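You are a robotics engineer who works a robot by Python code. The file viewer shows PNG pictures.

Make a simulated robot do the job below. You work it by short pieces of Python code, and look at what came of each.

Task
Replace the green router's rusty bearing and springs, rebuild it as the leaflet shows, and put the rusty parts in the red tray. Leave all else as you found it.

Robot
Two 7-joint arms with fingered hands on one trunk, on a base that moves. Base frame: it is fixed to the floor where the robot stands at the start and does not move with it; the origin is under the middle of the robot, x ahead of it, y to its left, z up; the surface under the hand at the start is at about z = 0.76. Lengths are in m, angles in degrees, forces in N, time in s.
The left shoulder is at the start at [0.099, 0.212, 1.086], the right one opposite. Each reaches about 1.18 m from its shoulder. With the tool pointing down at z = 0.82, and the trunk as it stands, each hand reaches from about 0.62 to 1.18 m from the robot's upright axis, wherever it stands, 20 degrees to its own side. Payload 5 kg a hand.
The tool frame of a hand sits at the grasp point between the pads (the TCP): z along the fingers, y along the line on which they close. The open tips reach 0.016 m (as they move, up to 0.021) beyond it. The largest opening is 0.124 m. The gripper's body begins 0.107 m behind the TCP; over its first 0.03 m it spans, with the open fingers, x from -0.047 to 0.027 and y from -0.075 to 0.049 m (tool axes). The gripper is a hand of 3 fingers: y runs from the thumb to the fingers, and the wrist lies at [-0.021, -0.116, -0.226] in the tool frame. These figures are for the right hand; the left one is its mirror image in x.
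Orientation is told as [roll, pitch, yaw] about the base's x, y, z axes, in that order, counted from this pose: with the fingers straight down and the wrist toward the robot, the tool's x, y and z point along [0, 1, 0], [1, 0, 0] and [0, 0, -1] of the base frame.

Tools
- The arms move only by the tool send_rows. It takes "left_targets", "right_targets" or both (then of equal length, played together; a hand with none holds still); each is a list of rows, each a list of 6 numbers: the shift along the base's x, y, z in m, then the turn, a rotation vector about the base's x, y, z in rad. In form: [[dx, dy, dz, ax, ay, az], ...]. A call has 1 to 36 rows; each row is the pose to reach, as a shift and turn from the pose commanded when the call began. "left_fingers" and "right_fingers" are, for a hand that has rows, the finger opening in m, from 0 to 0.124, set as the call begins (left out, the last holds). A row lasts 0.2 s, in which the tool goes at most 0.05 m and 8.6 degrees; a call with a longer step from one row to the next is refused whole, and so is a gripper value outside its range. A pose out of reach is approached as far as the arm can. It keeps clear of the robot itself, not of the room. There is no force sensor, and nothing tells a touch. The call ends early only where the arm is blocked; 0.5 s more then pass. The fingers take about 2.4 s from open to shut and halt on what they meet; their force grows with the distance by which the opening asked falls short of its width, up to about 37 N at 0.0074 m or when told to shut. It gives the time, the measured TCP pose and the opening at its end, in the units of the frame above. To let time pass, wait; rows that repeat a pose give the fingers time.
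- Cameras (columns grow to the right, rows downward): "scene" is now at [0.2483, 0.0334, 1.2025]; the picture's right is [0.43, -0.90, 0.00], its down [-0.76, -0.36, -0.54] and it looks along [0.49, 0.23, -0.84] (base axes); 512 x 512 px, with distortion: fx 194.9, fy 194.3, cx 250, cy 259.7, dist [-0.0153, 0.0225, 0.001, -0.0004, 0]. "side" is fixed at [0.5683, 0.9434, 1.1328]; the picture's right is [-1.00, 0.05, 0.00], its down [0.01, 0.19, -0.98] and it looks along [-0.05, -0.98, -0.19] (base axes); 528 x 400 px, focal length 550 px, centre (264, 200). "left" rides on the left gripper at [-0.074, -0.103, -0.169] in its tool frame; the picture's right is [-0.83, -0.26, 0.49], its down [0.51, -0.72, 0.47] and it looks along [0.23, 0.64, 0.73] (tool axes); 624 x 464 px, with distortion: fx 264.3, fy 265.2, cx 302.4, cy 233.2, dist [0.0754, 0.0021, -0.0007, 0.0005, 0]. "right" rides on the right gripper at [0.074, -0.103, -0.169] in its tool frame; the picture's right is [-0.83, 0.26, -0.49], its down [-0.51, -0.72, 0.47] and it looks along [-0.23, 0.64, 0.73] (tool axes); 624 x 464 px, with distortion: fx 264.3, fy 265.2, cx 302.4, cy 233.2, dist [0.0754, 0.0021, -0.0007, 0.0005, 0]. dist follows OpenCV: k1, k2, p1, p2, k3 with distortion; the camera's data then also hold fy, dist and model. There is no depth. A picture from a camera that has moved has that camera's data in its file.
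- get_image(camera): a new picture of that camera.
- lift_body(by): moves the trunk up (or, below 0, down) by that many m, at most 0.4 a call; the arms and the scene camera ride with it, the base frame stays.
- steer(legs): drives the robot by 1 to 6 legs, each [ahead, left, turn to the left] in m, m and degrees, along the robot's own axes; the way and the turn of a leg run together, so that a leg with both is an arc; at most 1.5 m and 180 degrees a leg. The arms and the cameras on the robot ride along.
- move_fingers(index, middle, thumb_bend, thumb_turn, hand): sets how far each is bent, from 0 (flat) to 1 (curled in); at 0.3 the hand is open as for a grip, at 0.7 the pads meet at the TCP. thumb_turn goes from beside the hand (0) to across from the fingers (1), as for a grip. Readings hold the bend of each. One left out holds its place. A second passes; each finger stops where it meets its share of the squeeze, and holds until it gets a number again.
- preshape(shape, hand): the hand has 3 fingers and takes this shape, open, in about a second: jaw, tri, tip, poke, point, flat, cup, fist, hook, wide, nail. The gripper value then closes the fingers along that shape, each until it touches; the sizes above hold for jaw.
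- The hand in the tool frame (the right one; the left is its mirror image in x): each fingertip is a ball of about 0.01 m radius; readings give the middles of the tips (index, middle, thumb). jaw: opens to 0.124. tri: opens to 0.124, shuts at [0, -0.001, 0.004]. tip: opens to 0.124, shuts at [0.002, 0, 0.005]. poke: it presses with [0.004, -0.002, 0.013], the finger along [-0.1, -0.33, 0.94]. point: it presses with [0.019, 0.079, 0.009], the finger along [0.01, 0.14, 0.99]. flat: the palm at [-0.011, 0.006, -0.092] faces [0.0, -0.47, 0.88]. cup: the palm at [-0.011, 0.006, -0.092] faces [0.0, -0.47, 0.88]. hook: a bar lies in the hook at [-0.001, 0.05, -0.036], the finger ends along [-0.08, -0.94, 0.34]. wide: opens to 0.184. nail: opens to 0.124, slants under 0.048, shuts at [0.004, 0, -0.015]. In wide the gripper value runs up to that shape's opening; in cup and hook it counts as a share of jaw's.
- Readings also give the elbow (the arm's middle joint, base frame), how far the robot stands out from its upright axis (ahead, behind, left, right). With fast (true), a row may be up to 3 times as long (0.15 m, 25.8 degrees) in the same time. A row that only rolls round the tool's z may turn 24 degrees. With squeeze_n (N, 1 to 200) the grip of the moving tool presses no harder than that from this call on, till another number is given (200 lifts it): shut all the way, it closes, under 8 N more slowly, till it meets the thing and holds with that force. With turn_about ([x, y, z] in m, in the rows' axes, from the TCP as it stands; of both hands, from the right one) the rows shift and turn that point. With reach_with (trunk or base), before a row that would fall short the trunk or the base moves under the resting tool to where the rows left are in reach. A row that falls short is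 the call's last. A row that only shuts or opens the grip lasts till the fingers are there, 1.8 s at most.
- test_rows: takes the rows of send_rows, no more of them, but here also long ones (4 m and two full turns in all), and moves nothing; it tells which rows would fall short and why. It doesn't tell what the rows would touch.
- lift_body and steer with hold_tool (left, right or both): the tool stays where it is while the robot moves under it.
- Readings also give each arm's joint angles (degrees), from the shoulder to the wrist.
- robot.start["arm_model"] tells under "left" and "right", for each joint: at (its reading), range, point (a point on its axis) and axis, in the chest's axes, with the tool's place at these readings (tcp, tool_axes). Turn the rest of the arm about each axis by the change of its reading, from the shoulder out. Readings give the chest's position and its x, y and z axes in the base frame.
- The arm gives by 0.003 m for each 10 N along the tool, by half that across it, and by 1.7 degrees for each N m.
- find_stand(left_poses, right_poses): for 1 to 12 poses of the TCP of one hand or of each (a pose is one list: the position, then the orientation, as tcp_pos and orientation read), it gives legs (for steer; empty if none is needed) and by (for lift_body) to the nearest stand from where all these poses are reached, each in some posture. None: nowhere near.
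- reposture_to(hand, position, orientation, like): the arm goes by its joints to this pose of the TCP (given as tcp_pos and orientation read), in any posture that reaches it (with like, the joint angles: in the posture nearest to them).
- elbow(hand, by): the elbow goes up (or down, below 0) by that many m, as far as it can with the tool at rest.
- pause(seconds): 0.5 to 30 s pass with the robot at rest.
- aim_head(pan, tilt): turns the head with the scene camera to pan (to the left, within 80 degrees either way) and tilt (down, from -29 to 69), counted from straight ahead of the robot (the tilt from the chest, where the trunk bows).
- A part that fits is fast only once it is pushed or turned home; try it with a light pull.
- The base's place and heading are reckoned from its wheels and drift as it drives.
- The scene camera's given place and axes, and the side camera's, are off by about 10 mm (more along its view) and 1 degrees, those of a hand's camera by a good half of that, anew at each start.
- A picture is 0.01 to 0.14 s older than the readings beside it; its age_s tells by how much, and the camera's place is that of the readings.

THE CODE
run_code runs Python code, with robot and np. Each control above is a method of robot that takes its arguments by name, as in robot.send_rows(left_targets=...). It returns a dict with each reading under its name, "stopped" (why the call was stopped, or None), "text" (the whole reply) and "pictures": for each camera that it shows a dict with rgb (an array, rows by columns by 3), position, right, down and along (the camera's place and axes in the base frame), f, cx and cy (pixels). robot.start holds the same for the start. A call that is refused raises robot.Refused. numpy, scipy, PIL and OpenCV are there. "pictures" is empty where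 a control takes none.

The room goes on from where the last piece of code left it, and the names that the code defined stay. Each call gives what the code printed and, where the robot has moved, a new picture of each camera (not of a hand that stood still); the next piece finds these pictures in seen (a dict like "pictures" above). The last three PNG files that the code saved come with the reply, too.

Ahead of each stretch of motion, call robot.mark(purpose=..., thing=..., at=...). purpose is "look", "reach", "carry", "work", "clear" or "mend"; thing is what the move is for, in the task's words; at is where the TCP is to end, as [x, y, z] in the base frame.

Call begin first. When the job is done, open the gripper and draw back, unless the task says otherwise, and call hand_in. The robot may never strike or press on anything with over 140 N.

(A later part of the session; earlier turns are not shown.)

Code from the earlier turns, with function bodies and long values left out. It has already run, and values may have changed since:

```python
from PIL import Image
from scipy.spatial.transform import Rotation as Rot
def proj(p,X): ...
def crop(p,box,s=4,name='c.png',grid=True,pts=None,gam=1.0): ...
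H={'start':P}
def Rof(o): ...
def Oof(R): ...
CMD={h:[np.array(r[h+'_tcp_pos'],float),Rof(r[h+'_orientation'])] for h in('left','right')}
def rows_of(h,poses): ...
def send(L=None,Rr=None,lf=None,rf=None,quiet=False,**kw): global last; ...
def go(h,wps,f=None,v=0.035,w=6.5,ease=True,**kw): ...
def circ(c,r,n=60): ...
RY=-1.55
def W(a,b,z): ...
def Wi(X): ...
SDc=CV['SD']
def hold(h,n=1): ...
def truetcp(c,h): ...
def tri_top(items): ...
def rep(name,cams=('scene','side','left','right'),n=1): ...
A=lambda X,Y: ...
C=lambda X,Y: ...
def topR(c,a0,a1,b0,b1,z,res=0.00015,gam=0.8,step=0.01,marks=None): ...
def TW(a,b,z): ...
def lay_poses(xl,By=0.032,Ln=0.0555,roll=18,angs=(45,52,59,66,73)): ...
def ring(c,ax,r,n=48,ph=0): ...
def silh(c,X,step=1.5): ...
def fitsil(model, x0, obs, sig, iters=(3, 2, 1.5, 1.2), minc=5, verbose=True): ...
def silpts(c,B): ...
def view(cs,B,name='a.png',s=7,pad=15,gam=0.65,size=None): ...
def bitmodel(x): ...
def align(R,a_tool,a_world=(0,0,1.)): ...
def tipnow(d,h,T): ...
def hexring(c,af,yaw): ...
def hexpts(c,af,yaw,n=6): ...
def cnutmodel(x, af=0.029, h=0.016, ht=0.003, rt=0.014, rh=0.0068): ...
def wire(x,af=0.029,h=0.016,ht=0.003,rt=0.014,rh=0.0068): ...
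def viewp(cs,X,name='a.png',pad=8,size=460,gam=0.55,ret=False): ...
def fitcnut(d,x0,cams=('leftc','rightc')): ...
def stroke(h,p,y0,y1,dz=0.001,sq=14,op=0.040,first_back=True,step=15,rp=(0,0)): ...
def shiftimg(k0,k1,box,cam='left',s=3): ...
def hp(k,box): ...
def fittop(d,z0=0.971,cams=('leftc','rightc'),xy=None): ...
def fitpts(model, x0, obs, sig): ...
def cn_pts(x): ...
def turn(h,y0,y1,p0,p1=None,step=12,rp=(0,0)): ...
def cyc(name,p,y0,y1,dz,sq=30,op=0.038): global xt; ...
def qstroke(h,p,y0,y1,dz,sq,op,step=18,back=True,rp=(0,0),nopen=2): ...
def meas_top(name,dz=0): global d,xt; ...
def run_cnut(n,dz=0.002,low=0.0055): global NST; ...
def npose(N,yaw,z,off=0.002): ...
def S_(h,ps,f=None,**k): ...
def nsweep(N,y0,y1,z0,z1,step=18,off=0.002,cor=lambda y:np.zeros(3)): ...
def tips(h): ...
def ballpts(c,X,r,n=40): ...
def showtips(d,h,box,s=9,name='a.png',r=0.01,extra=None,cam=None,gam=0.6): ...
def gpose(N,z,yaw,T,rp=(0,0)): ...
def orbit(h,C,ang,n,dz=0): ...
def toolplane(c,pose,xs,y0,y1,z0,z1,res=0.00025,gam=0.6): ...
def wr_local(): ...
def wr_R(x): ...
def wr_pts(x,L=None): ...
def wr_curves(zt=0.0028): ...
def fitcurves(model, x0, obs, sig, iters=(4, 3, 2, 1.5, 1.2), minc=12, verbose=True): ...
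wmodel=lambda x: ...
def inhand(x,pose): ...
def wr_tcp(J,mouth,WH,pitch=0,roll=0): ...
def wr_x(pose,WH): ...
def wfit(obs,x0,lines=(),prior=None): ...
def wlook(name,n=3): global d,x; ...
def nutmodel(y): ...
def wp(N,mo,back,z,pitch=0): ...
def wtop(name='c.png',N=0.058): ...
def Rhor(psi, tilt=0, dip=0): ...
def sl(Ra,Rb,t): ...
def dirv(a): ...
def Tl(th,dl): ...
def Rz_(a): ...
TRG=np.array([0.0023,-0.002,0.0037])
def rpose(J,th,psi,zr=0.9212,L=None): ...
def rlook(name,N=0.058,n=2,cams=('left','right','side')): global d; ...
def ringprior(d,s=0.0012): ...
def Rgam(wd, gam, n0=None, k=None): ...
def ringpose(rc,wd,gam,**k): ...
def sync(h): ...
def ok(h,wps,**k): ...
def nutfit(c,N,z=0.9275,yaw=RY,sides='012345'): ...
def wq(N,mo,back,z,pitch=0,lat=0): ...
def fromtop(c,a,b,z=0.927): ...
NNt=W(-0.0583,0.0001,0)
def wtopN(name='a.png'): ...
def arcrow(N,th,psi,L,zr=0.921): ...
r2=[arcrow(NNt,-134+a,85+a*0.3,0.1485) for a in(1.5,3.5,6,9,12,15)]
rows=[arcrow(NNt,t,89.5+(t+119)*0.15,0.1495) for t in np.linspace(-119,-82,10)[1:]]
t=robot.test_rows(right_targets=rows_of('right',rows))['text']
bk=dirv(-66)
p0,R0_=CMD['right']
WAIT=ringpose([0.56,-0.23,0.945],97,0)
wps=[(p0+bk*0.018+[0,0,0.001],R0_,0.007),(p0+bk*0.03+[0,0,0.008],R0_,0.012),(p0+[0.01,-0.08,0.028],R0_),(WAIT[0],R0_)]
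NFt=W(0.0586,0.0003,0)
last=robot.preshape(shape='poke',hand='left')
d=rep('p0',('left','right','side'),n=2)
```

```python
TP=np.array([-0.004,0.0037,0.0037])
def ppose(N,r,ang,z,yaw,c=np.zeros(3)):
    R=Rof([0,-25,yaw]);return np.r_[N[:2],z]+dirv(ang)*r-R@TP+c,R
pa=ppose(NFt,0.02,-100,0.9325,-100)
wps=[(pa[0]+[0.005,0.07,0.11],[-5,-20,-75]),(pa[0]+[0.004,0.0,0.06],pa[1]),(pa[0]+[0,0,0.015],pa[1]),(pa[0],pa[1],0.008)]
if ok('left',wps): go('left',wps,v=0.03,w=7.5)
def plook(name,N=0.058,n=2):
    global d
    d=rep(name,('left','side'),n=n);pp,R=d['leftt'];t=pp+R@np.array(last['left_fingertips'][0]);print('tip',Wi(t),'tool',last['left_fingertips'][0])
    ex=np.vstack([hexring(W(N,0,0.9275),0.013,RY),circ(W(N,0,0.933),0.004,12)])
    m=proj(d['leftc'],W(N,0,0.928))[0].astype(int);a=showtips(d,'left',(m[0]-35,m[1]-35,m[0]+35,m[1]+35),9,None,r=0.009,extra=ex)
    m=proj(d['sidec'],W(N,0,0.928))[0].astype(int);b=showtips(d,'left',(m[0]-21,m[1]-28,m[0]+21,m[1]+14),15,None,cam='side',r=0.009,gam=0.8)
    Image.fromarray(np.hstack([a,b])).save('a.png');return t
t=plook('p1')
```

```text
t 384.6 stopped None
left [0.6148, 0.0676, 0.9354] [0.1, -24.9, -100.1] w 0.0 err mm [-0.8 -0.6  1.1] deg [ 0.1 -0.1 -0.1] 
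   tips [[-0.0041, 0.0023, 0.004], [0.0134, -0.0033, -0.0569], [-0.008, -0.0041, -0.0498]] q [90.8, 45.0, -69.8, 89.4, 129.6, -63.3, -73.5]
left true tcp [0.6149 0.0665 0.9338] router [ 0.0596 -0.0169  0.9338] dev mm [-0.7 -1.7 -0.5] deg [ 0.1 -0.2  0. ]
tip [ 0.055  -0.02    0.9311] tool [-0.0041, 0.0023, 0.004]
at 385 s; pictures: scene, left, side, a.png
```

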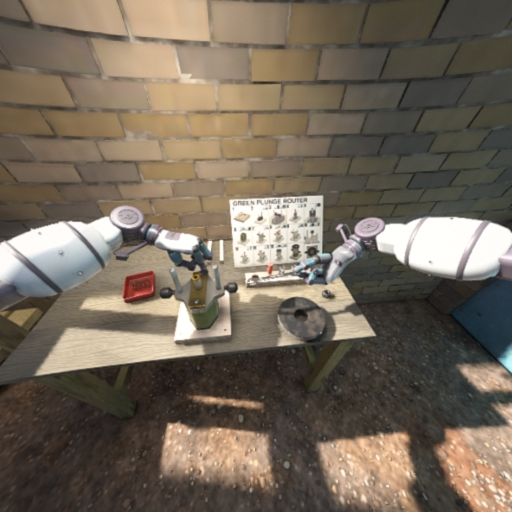

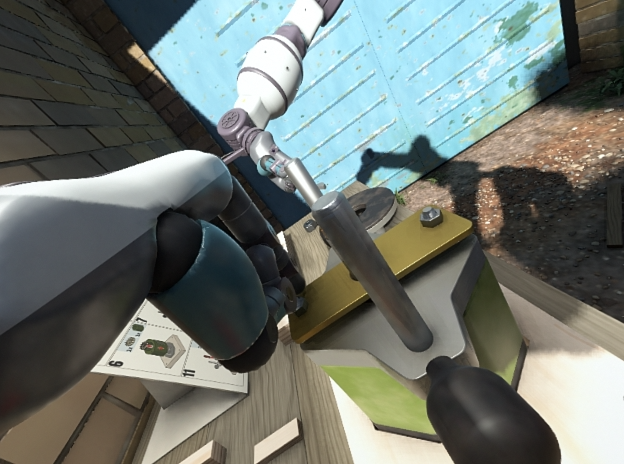

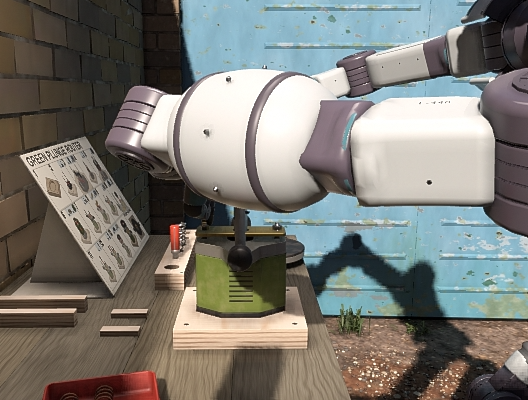

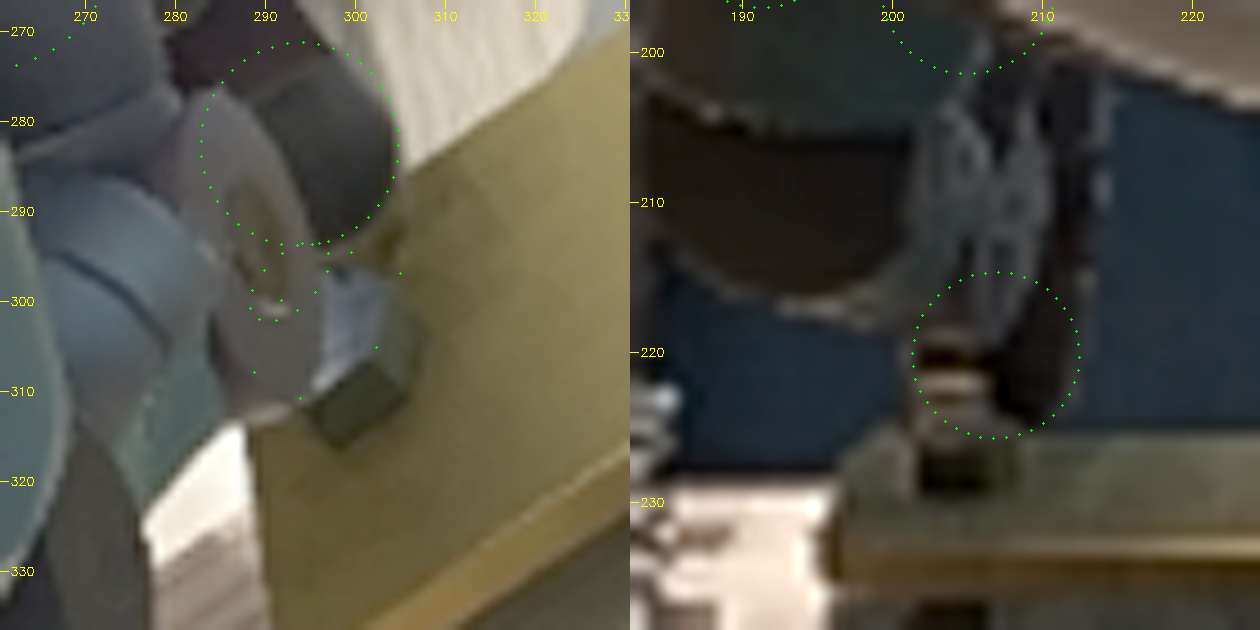

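```python
TP=np.array([-0.004,0.003,0.004]);NFt=W(0.0579,0.0002,0)
def hula(N,a0,laps,r,z0,z1,yaw,rin=None,rout=None,per=16,c=np.zeros(3)):
    n=int(round(abs(laps)*per));sg=np.sign(laps);o=[]
    for i in range(1,n+1):
        rr=r
        if rin is not None and i<3: rr=r+(rin-r)*(3-i)/3*0.8
        if rout is not None and i>n-2: rr=r+(rout-r)*(i-(n-2))/2
        o.append(ppose(N,rr,a0+sg*360*i/per,z0+(z1-z0)*i/n,yaw,c))
    return o
robot.mark(purpose='work',thing='far stud nut',at=[float(v) for v in ppose(NFt,0.017,-100,0.9325,-100)[0]])
cP=np.array([0.0003,0.0008,0.0004])
send(L=hula(NFt,-100,2,0.011,0.9315,0.932,-100,rin=0.02,rout=0.017,c=cP))
t=plook('p2')
```

```text
t 391.4 stopped None
left [0.6131, 0.0701, 0.9367] [0.2, -24.8, -100.1] w 0.0 err mm [-2.5 -1.3  1.9] deg [ 0.2 -0.2 -0. ] 
   tips [[-0.0051, -0.0014, 0.0025], [0.0134, -0.0033, -0.0569], [-0.008, -0.0041, -0.0498]] q [90.6, 45.3, -69.4, 89.5, 129.4, -63.7, -73.5]
left true tcp [0.6127 0.0674 0.9376] router [ 0.0575 -0.0161  0.9376] dev mm [-2.9 -4.   2.8] deg [ 0.2 -0.4  0. ]
tip [ 0.0525 -0.0151  0.9347] tool [-0.0051, -0.0014, 0.0025]
at 391 s; pictures: scene, side, a.png
```

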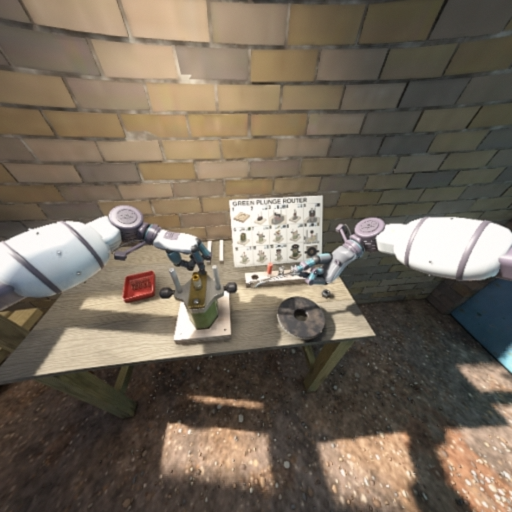

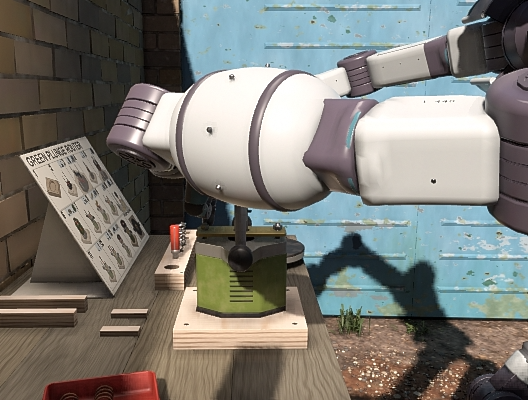

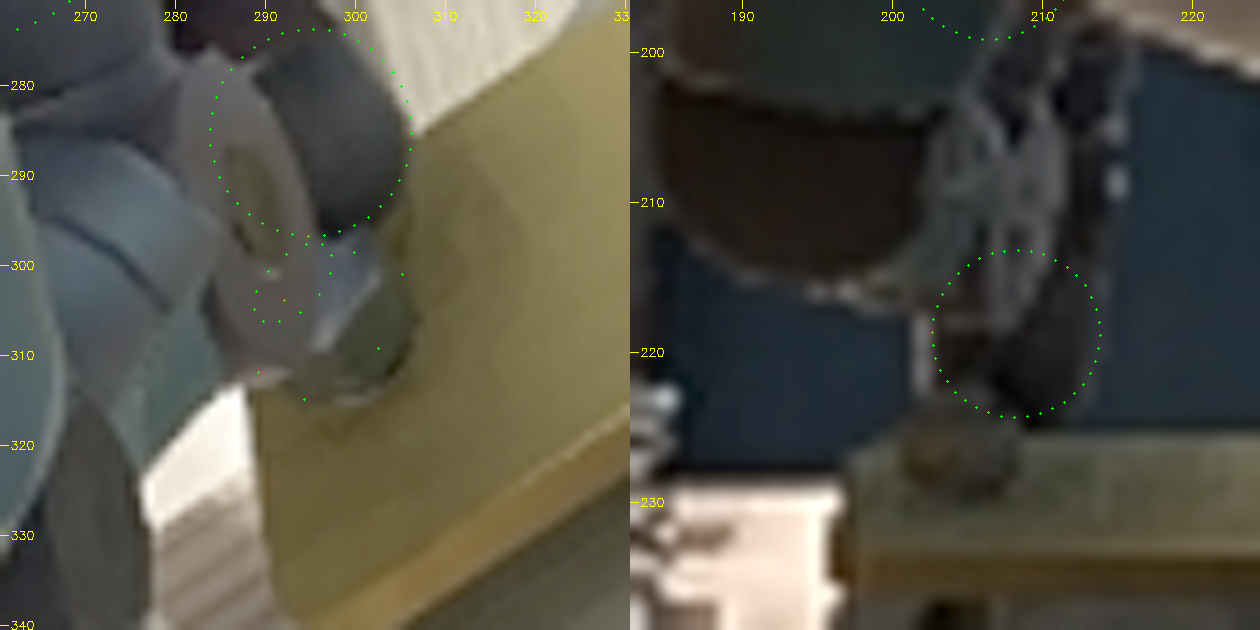

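```python
def nutwire(N,z,yaw):
    v=hexring(np.r_[N[:2],z],0.013,yaw)
    return np.vstack([hexpts(np.r_[N[:2],z],0.013,yaw,4),hexpts(np.r_[N[:2],z+0.0065],0.013,yaw,4)]+[v+[0,0,0.0065*t] for t in(.33,.66)])
d=rep('p3',('left','side','right'),n=4)
T=[]
for k in('p1','p3'):
    c=H[k]['leftc'];m=proj(c,W(0.058,0,0.928))[0].astype(int)
    T.append(crop(c,(m[0]-15,m[1]-15,m[0]+17,m[1]+20),18,None,gam=0.5,pts=proj(c,np.vstack([hexring(W(0.0579,0,z),0.013,RY) for z in(0.921,0.9275)]))))
Image.fromarray(np.hstack(T)).save('a.png')
Image.fromarray(np.hstack([crop(H[k]['side'],(192,212,216,236),22,None,gam=0.6) for k in('p0','p3')])).save('b.png')
m=proj(d['rightc'],W(0.058,0,0.928))[0].astype(int)
Image.fromarray(np.hstack([crop(H[k]['right'],(m[0]-12,m[1]-12,m[0]+12,m[1]+12),22,None,gam=0.6) for k in('p0','p3')])).save('c.png')
```

```text
left true tcp [0.6127 0.0674 0.9376] router [ 0.0575 -0.0161  0.9376] dev mm [-2.9 -4.   2.8] deg [ 0.2 -0.4  0. ]
right true tcp [ 0.5563 -0.2346  0.9449] router [ 0.0093 -0.3194  0.9449] dev mm [-1.4 -0.7  1.4] deg [-0.1 -0.1 -0.2]
at 391 s; pictures: a.png, b.png, c.png
```

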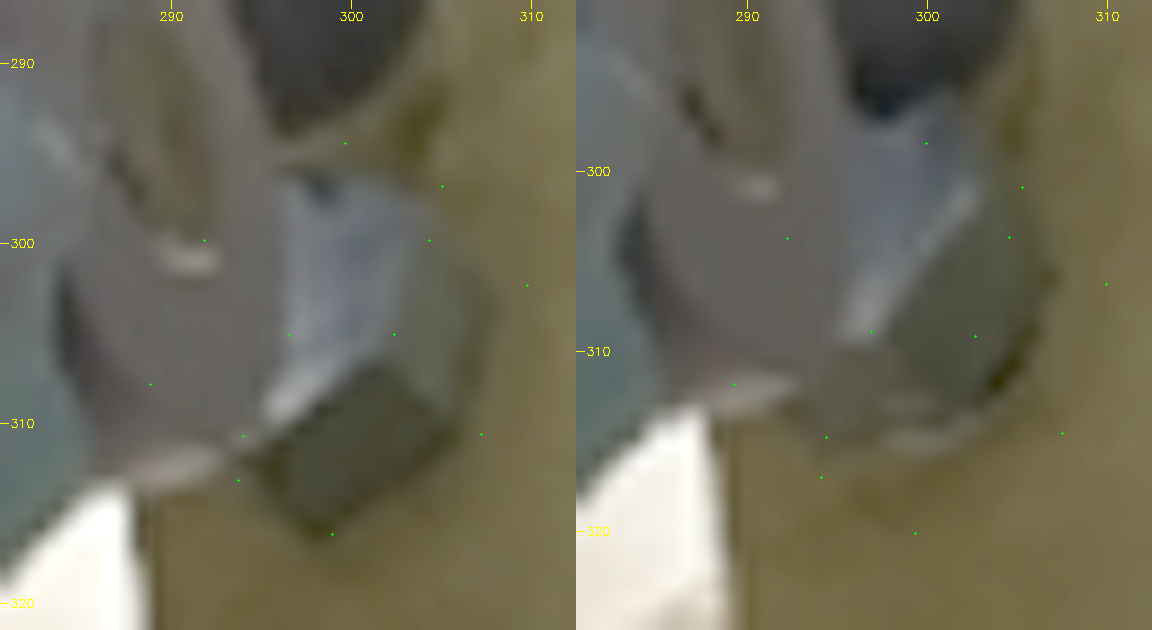

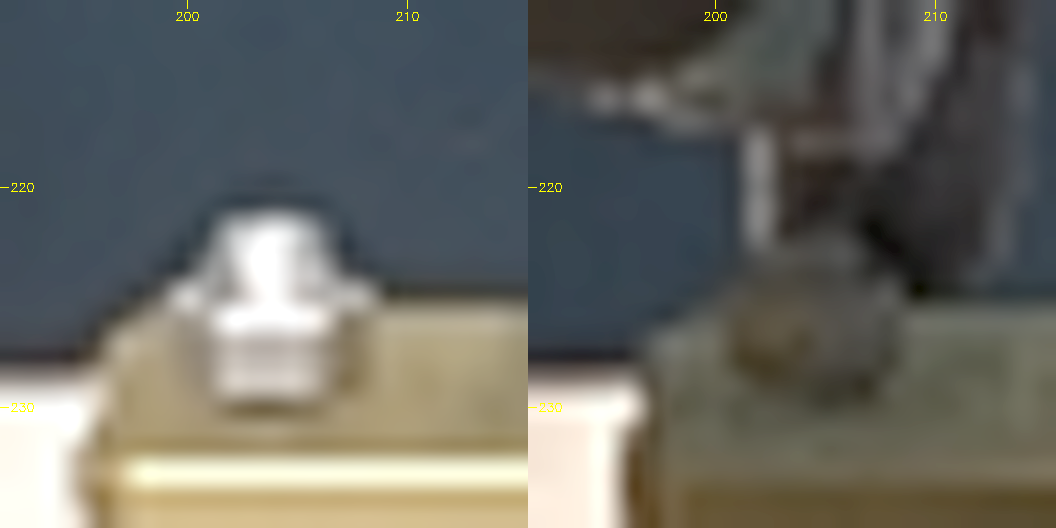

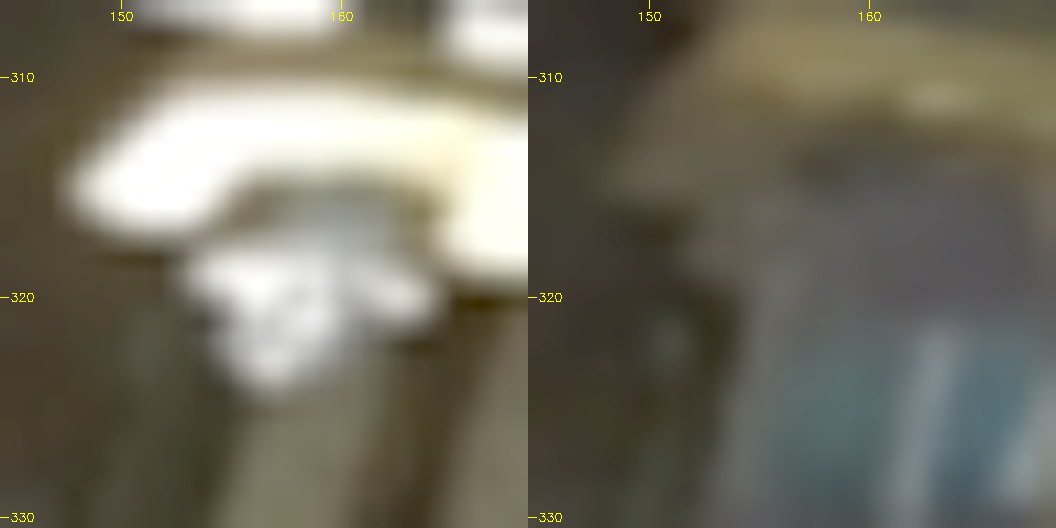

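```python
send(L=hula(NFt,-100,2,0.011,0.932,0.933,-100,rin=0.015,rout=0.021,c=cP))
d=rep('p4',('left','side'),n=3);print(last['left_fingertips'])
def nshow(keys,N=0.058):
    T=[];S=[]
    for k in keys:
        c=H[k]['leftc'];m=proj(c,W(N,0,0.928))[0].astype(int)
        T.append(crop(c,(m[0]-18,m[1]-20,m[0]+18,m[1]+20),14,None,gam=0.5,pts=proj(c,np.vstack([hexring(W(N,0,z),0.013,RY) for z in(0.921,0.9275)]))))
        m=proj(SDc,W(N,0,0.928))[0].astype(int);S.append(crop(H[k]['side'],(m[0]-12,m[1]-13,m[0]+12,m[1]+11),21,None,gam=0.6))
    Image.fromarray(np.vstack([np.hstack(T),np.hstack(S)])).save('a.png')
nshow(['p1','p3','p4'])
```

```text
t 398.4 stopped None
left [0.6153, 0.0683, 0.9345] [0.1, -24.9, -100.1] w 0.0 err mm [ 0.4  0.9 -1.3] deg [ 0.1 -0.1 -0.1] 
   tips [[-0.0036, 0.0015, 0.0039], [0.0134, -0.0033, -0.0569], [-0.008, -0.0041, -0.0498]] q [90.4, 45.0, -69.2, 89.4, 129.2, -63.6, -73.3]
left true tcp [0.6133 0.066  0.935 ] router [ 0.0581 -0.0174  0.935 ] dev mm [-1.6 -1.4 -0.8] deg [ 0.1 -0.2  0. ]
[[-0.0036, 0.0015, 0.0039], [0.0134, -0.0033, -0.0569], [-0.008, -0.0041, -0.0498]]
at 398 s; pictures: scene, side, a.png
```

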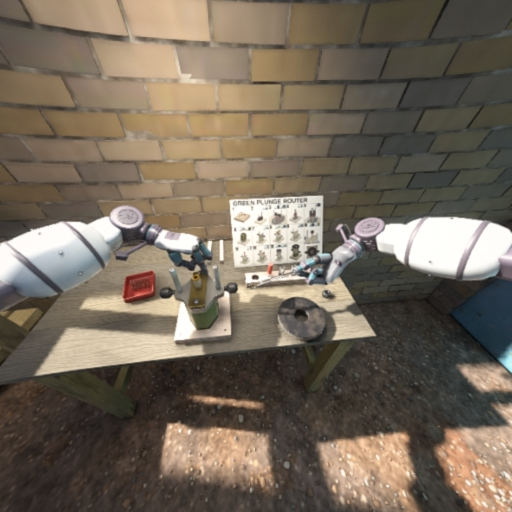

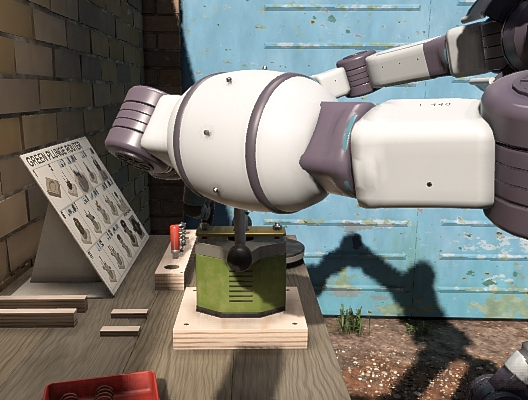

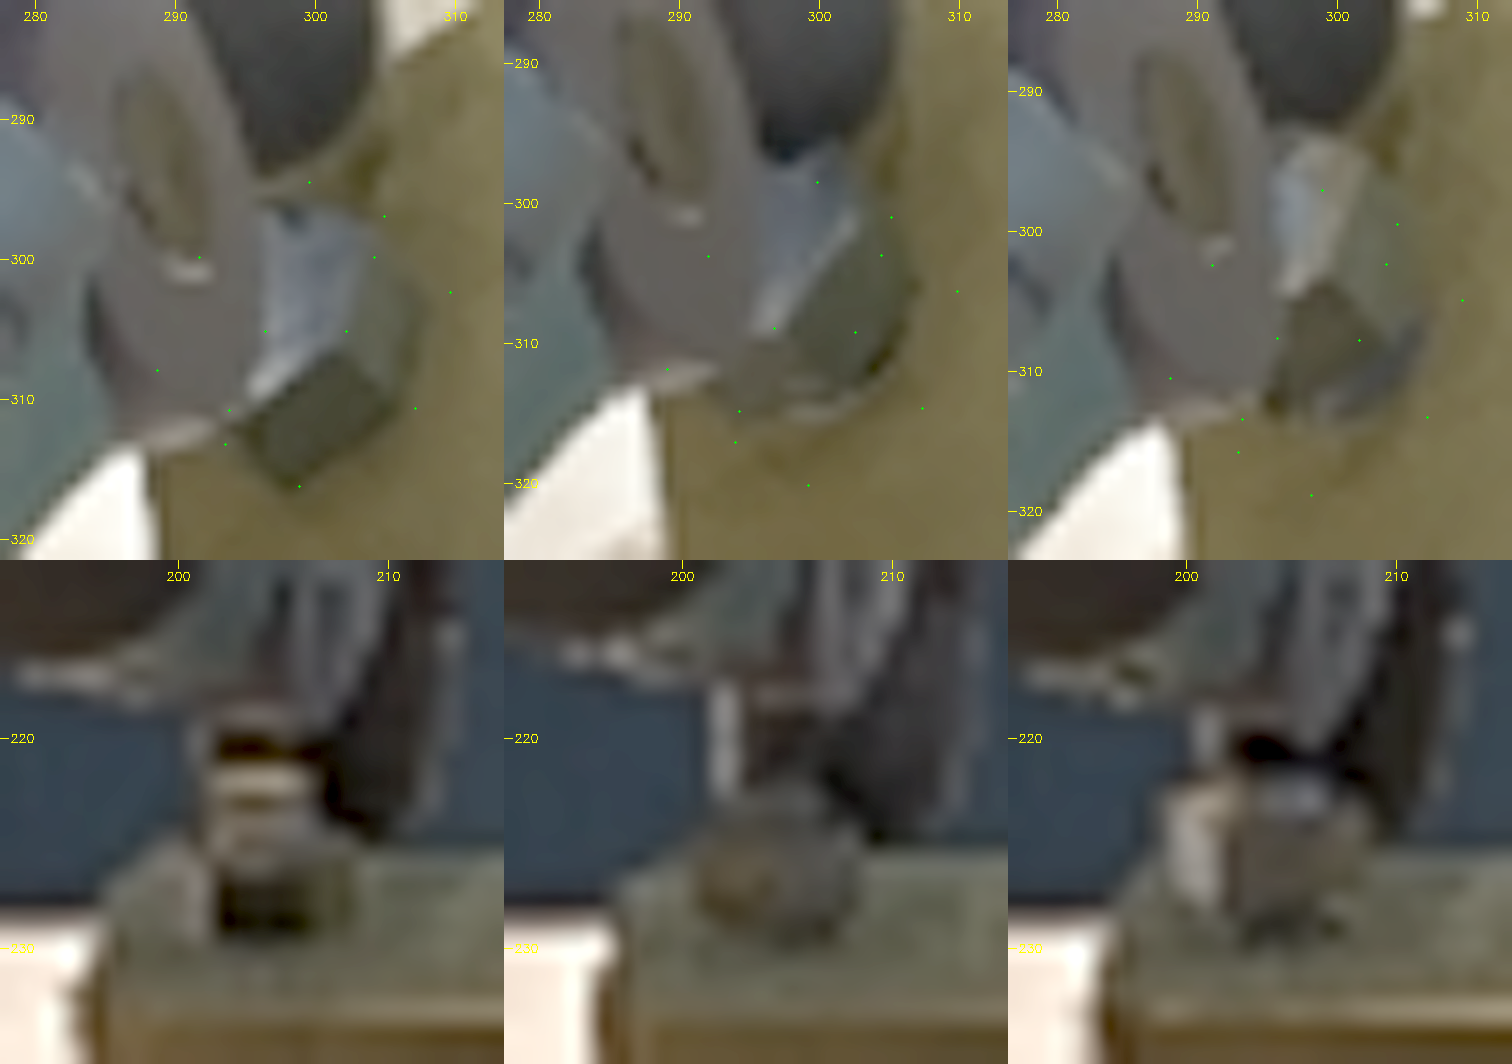

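```python
send(L=hula(NFt,-100,2,0.0115,0.9325,0.9335,-100,rin=0.018,rout=0.021,c=cP))
d=rep('p5',('left','side'),n=3);print(last['left_fingertips'])
nshow(['p1','p4','p5'])
```

```text
t 405.2 stopped None
left [0.6161, 0.0676, 0.9363] [0.3, -25.0, -100.0] w 0.0 err mm [1.2 0.2 0. ] deg [-0.  -0.3  0.1] 
   tips [[-0.0053, 0.0019, 0.0036], [0.0134, -0.0033, -0.0569], [-0.008, -0.0041, -0.0498]] q [90.1, 44.8, -68.8, 89.3, 128.9, -63.8, -73.1]
left true tcp [0.6136 0.0663 0.9361] router [ 0.0584 -0.0171  0.9361] dev mm [-1.3 -1.1 -0.1] deg [ 0.  -0.1 -0. ]
[[-0.0053, 0.0019, 0.0036], [0.0134, -0.0033, -0.0569], [-0.008, -0.0041, -0.0498]]
at 405 s; pictures: scene, side, a.png
```

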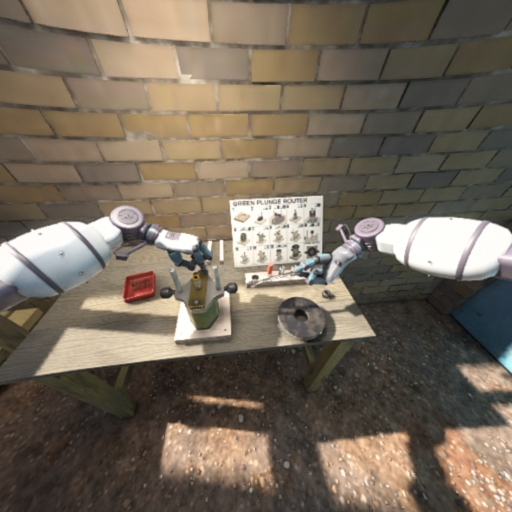

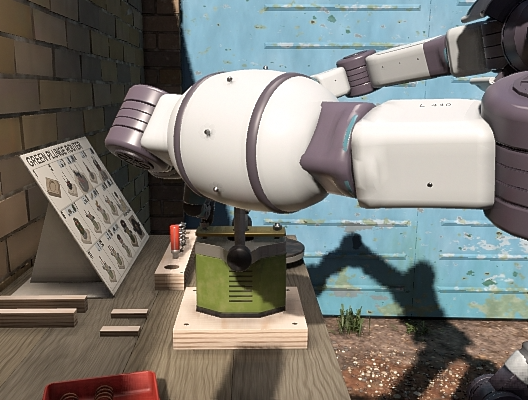

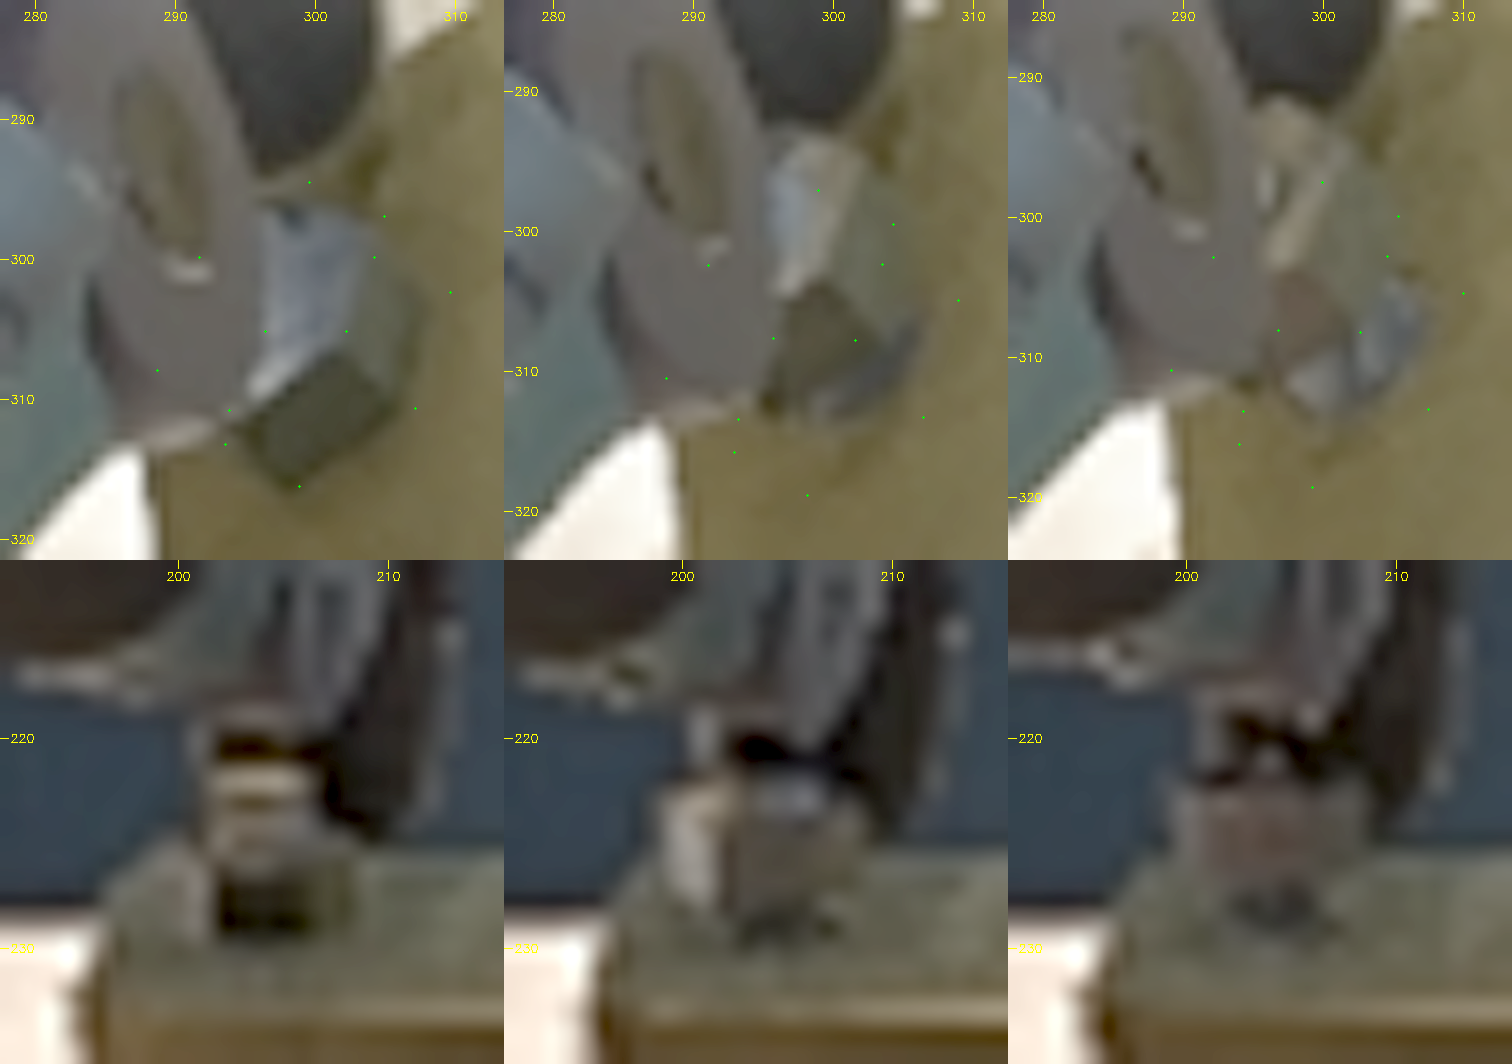

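```python
import inspect
d=rep('p6',n=2)
nshow(['p3','p4','p5','p6'])
from PIL import Image
Image.fromarray(d['left']['rgb'] if 'left' in d else d['leftc']['rgb']).save('l.png')
Image.fromarray(d['scenec']['rgb']).resize((1024,1024),Image.LANCZOS).save('s.png')
```

```text
left true tcp [0.6136 0.0663 0.9361] router [ 0.0584 -0.0171  0.9361] dev mm [-1.3 -1.1 -0.1] deg [ 0.  -0.1 -0. ]
right true tcp [ 0.5575 -0.2331  0.9436] router [ 0.0104 -0.3179  0.9436] dev mm [-0.2  0.8  0.2] deg [-0.  -0.1 -0.2]
at 405 s; pictures: l.png, s.png
```

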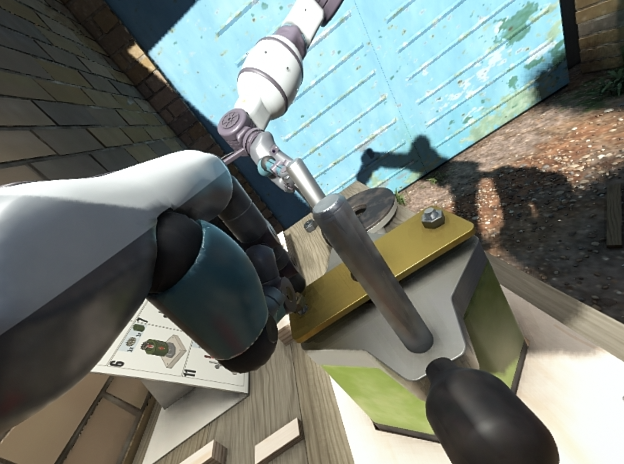

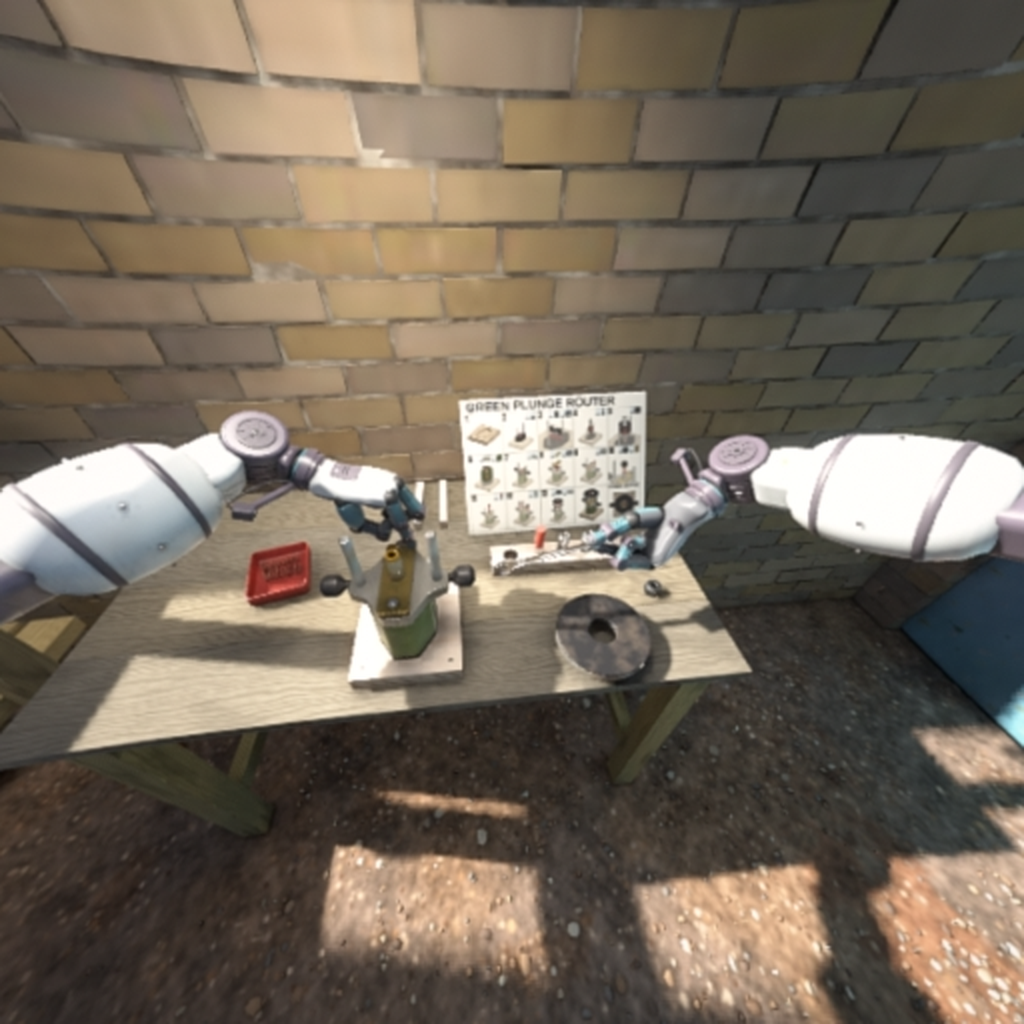

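```python
nshow(['p3','p4','p5','p6'])
print(last['text'])
```

```text
clock: 405.2
left_tcp_pos: [0.6161, 0.0676, 0.9363]
left_orientation: [0.3, -25.0, -100.0]
left_gripper_width: 0.0
left_shape: poke
left_bend: [0.7, 0.93, 1.0, 1.0]
left_fingertips: [[-0.0053, 0.0019, 0.0036], [0.0134, -0.0033, -0.0569], [-0.008, -0.0041, -0.0498]]
left_joint angles: [90.1, 44.8, -68.8, 89.3, 128.9, -63.8, -73.1]
left_elbow: [0.3154, 0.5237, 1.0934]
right_tcp_pos: [0.5583, -0.2334, 0.9457]
right_orientation: [-104.0, 72.4, 171.5]
right_gripper_width: 0.0
right_shape: tip
right_bend: [0.71, 1.0, 0.71, 1.0]
right_fingertips: [[0.0053, 0.003, 0.004], [-0.0124, -0.0021, -0.0716], [0.0011, -0.0074, 0.0023]]
right_joint angles: [104.0, 65.3, -97.2, 92.5, -33.8, 70.9, -80.6]
right_elbow: [0.2069, -0.634, 1.1869]
left joints allow a turn about the tool's z of: [120.0, -50.0]
trunk travel left (down, up): [-0.438, 0.126]
robot x, y, heading: [-0.0894, -0.0033, 0.1]
stands out: [0.822, 0.26, 0.618, 0.711]
chest position: [-0.0336, -0.0002, 1.2537]
chest axes: [[0.8927, -0.0023, -0.4507], [0.0026, 1.0, -0.0001], [0.4507, -0.0011, 0.8927]]
head pan, tilt: [-8.0, 42.1]
at 405 s; pictures: none, as the robot has not moved
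```

```python
nshow(['p3','p4','p6'])
im=Image.open('a.png');print(im.size);im.resize((im.size[0]*3//4,im.size[1]*3//4)).save('b.png')
```

```text
(1512, 1064)
at 405 s; pictures: a.png, b.png
```

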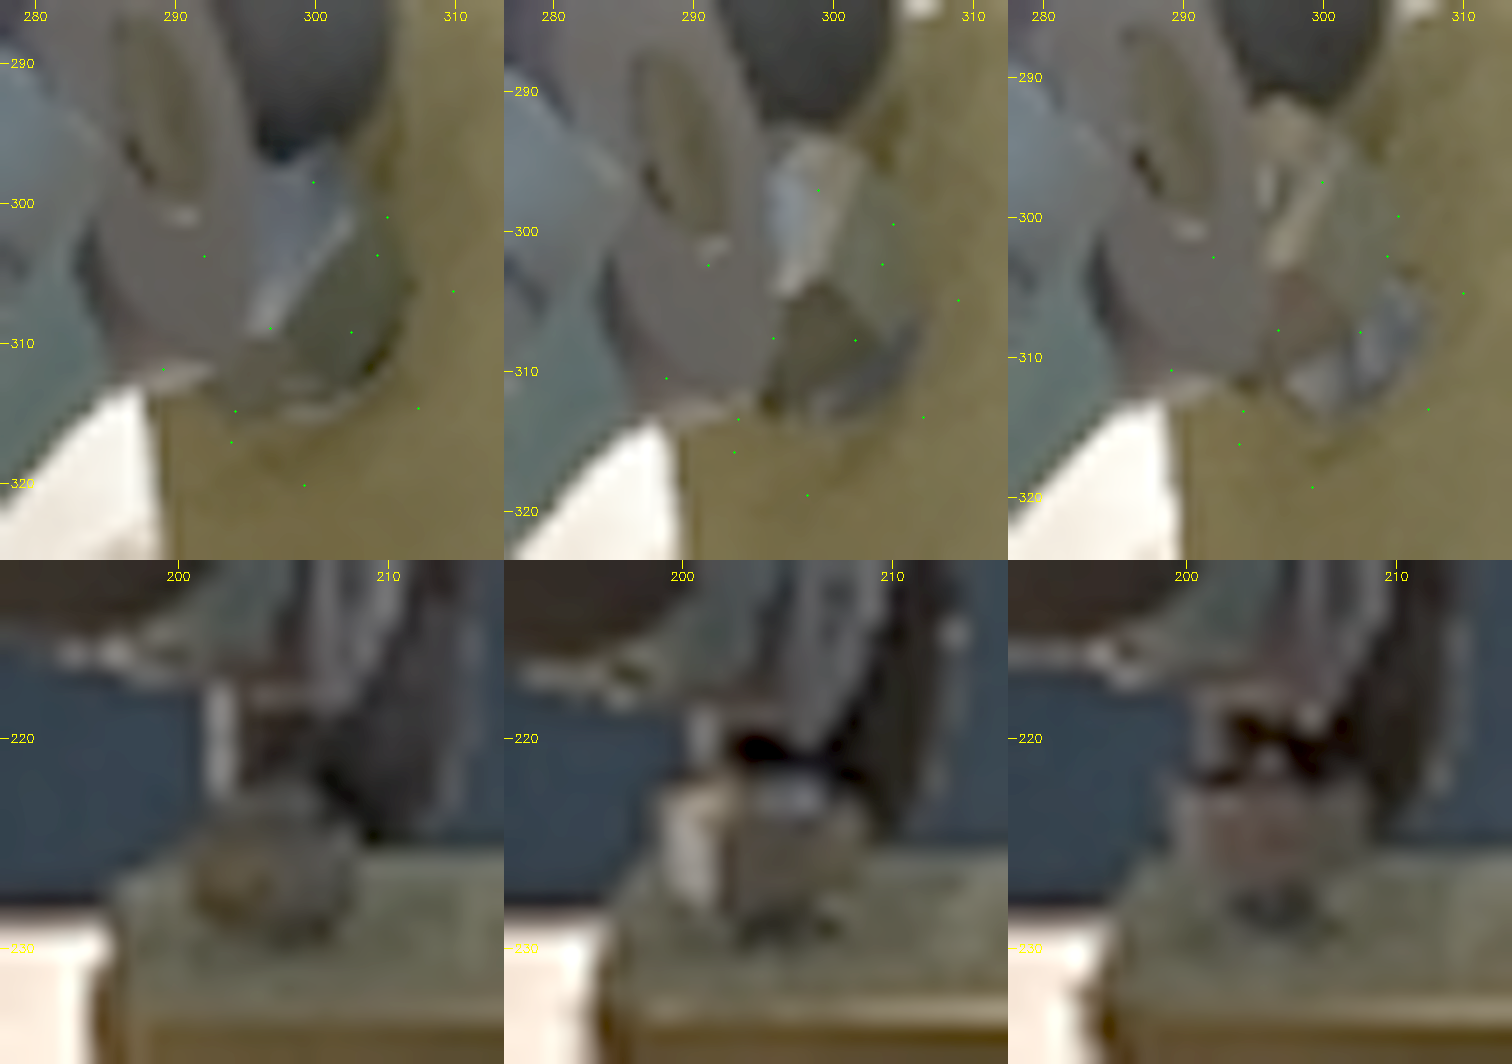

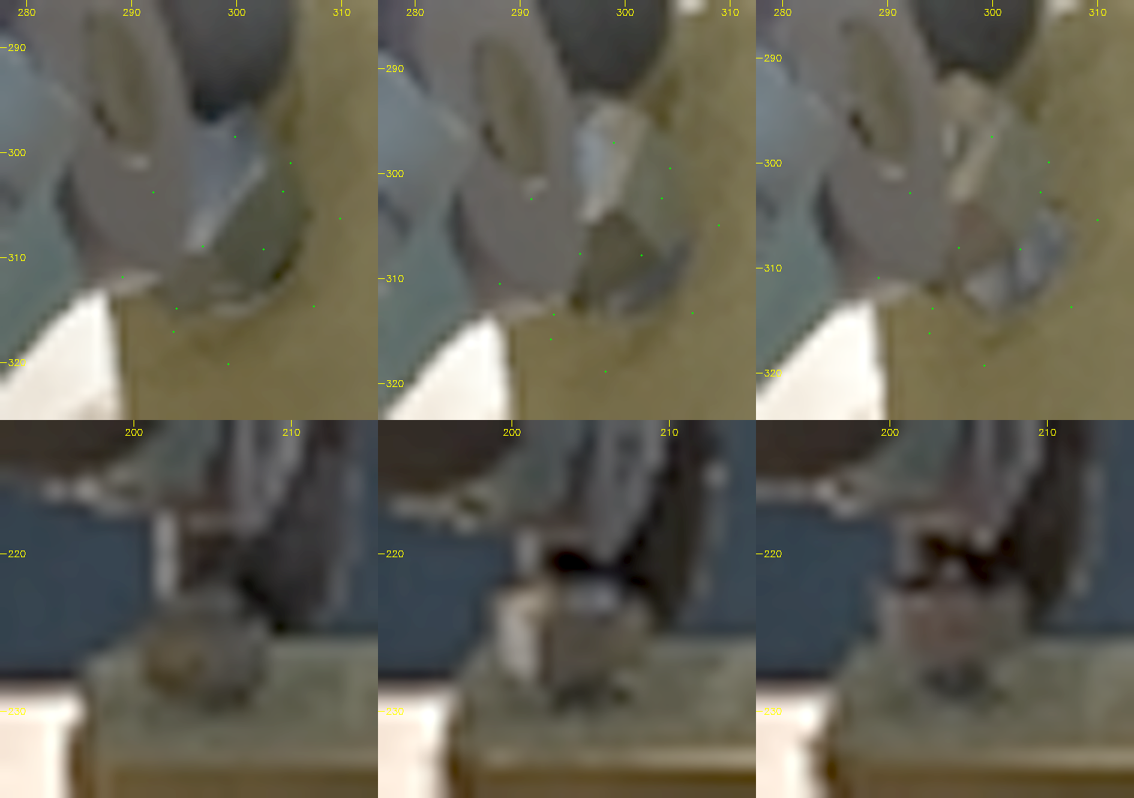

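```python
robot.mark(purpose='work',thing='far stud nut',at=[0.616,0.068,0.938])
send(L=hula(NFt,-100,2,0.011,0.9335,0.935,-100,rin=0.021,rout=0.021,c=cP))
d=rep('p7',('left','side'),n=2)
nshow(['p4','p6','p7'])
```

```text
t 412.1 stopped None
left [0.6162, 0.0684, 0.9391] [0.3, -25.0, -100.0] w 0.0 err mm [1.3 1.  1.3] deg [-0.  -0.3  0.1] 
   tips [[-0.0036, 0.0014, 0.0038], [0.0134, -0.0033, -0.0569], [-0.008, -0.0041, -0.0498]] q [90.8, 45.0, -69.4, 89.4, 129.4, -63.6, -73.1]
left true tcp [0.613  0.0661 0.9393] router [ 0.0578 -0.0174  0.9393] dev mm [-1.9 -1.3  1.6] deg [ 0.2 -0.2  0.1]
at 412 s; pictures: scene, left, side, a.png
```

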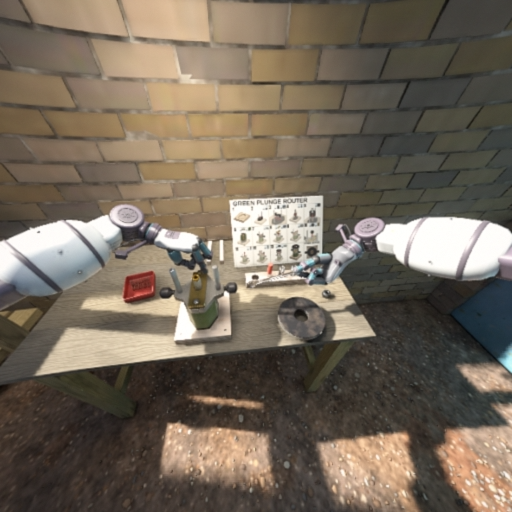

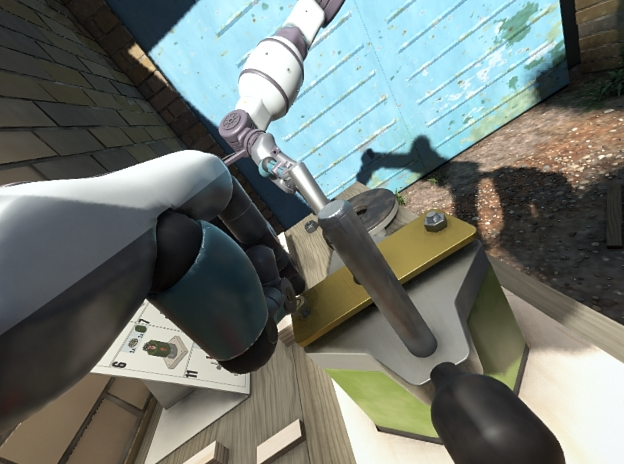

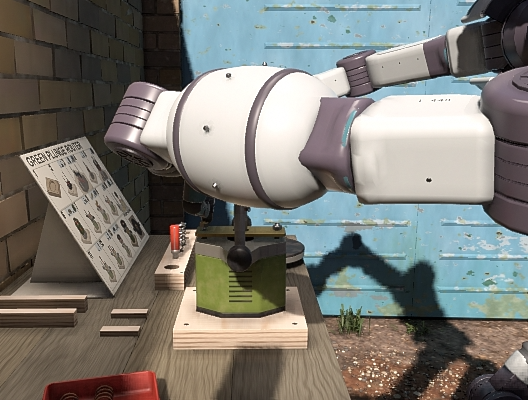

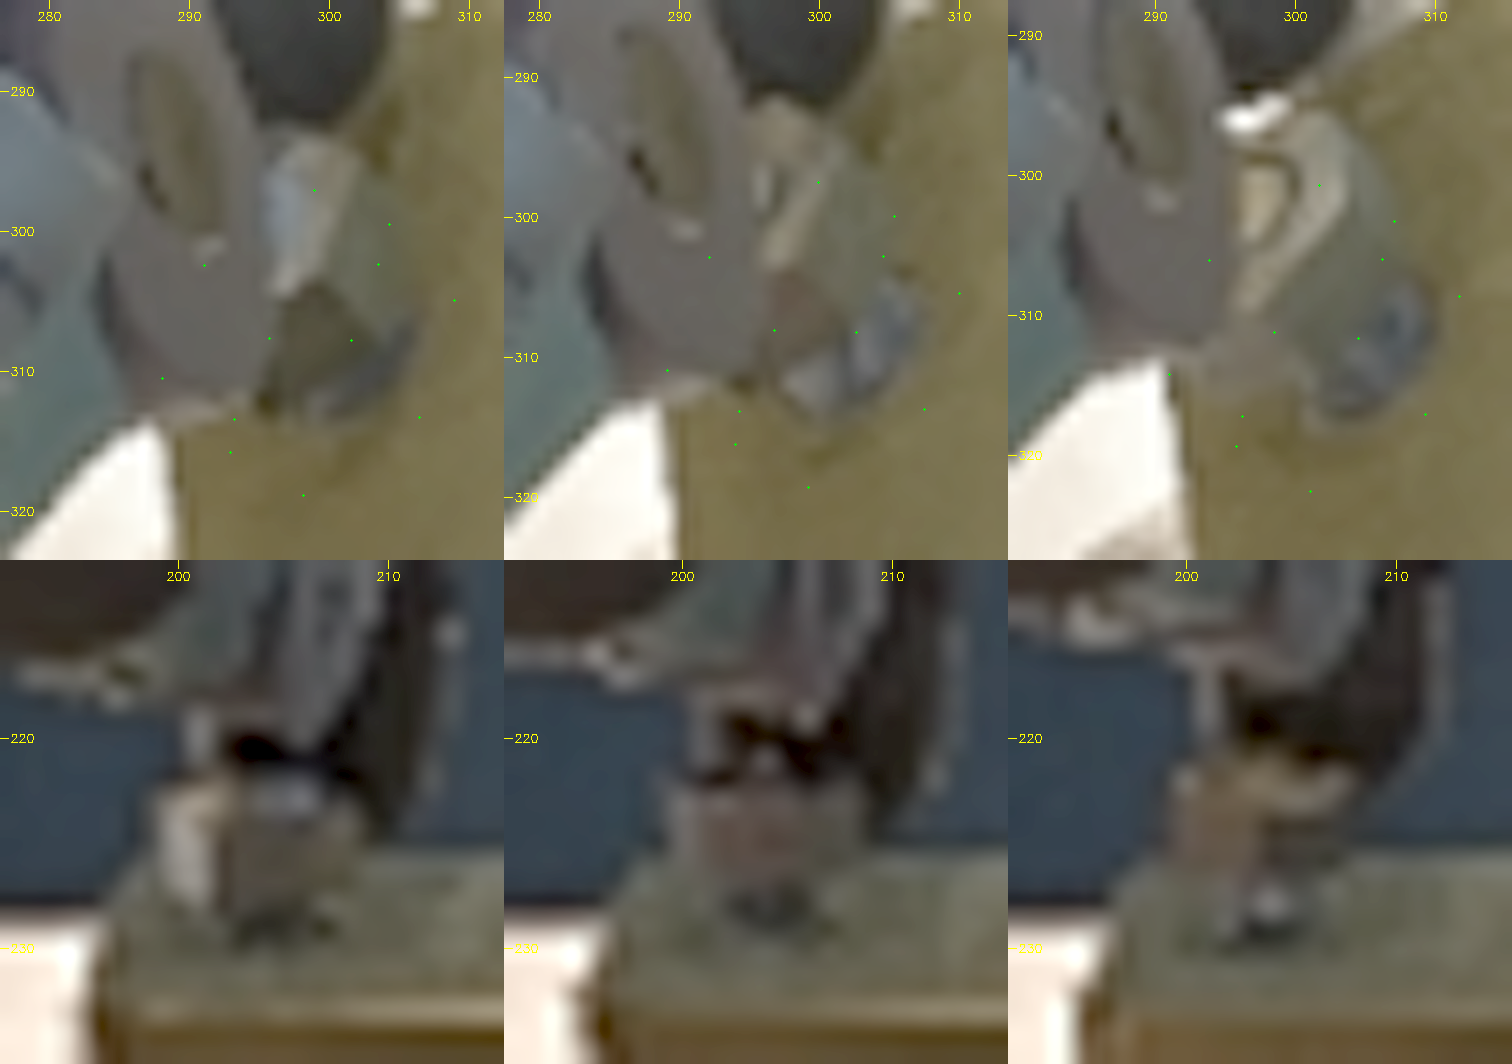

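```python
T=[]
for k in ['p6','p7']:
    c=H[k]['leftc'];m=proj(c,W(0.058,0,0.928))[0].astype(int)
    print(k,[ (z,proj(c,np.r_[NFt[:2],z])[0].round(1)) for z in (0.921,0.927,0.933,0.935)])
    T.append(crop(c,(m[0]-18,m[1]-20,m[0]+18,m[1]+20),16,None,gam=0.45,pts=proj(c,np.vstack([circ(np.r_[NFt[:2],0.933],0.004,16),circ(np.r_[NFt[:2],0.933],0.007,24),circ(np.r_[NFt[:2],0.921],0.004,16)]))))
Image.fromarray(np.hstack(T)).save('a.png')
```

```text
p6 [(0.921, array([302.2, 310.9])), (0.927, array([297.8, 306. ])), (0.933, array([293.3, 300.9])), (0.935, array([291.8, 299.2]))]
p7 [(0.921, array([303.9, 314.2])), (0.927, array([299.6, 309.3])), (0.933, array([295.1, 304.3])), (0.935, array([293.6, 302.6]))]
at 412 s; pictures: a.png
```

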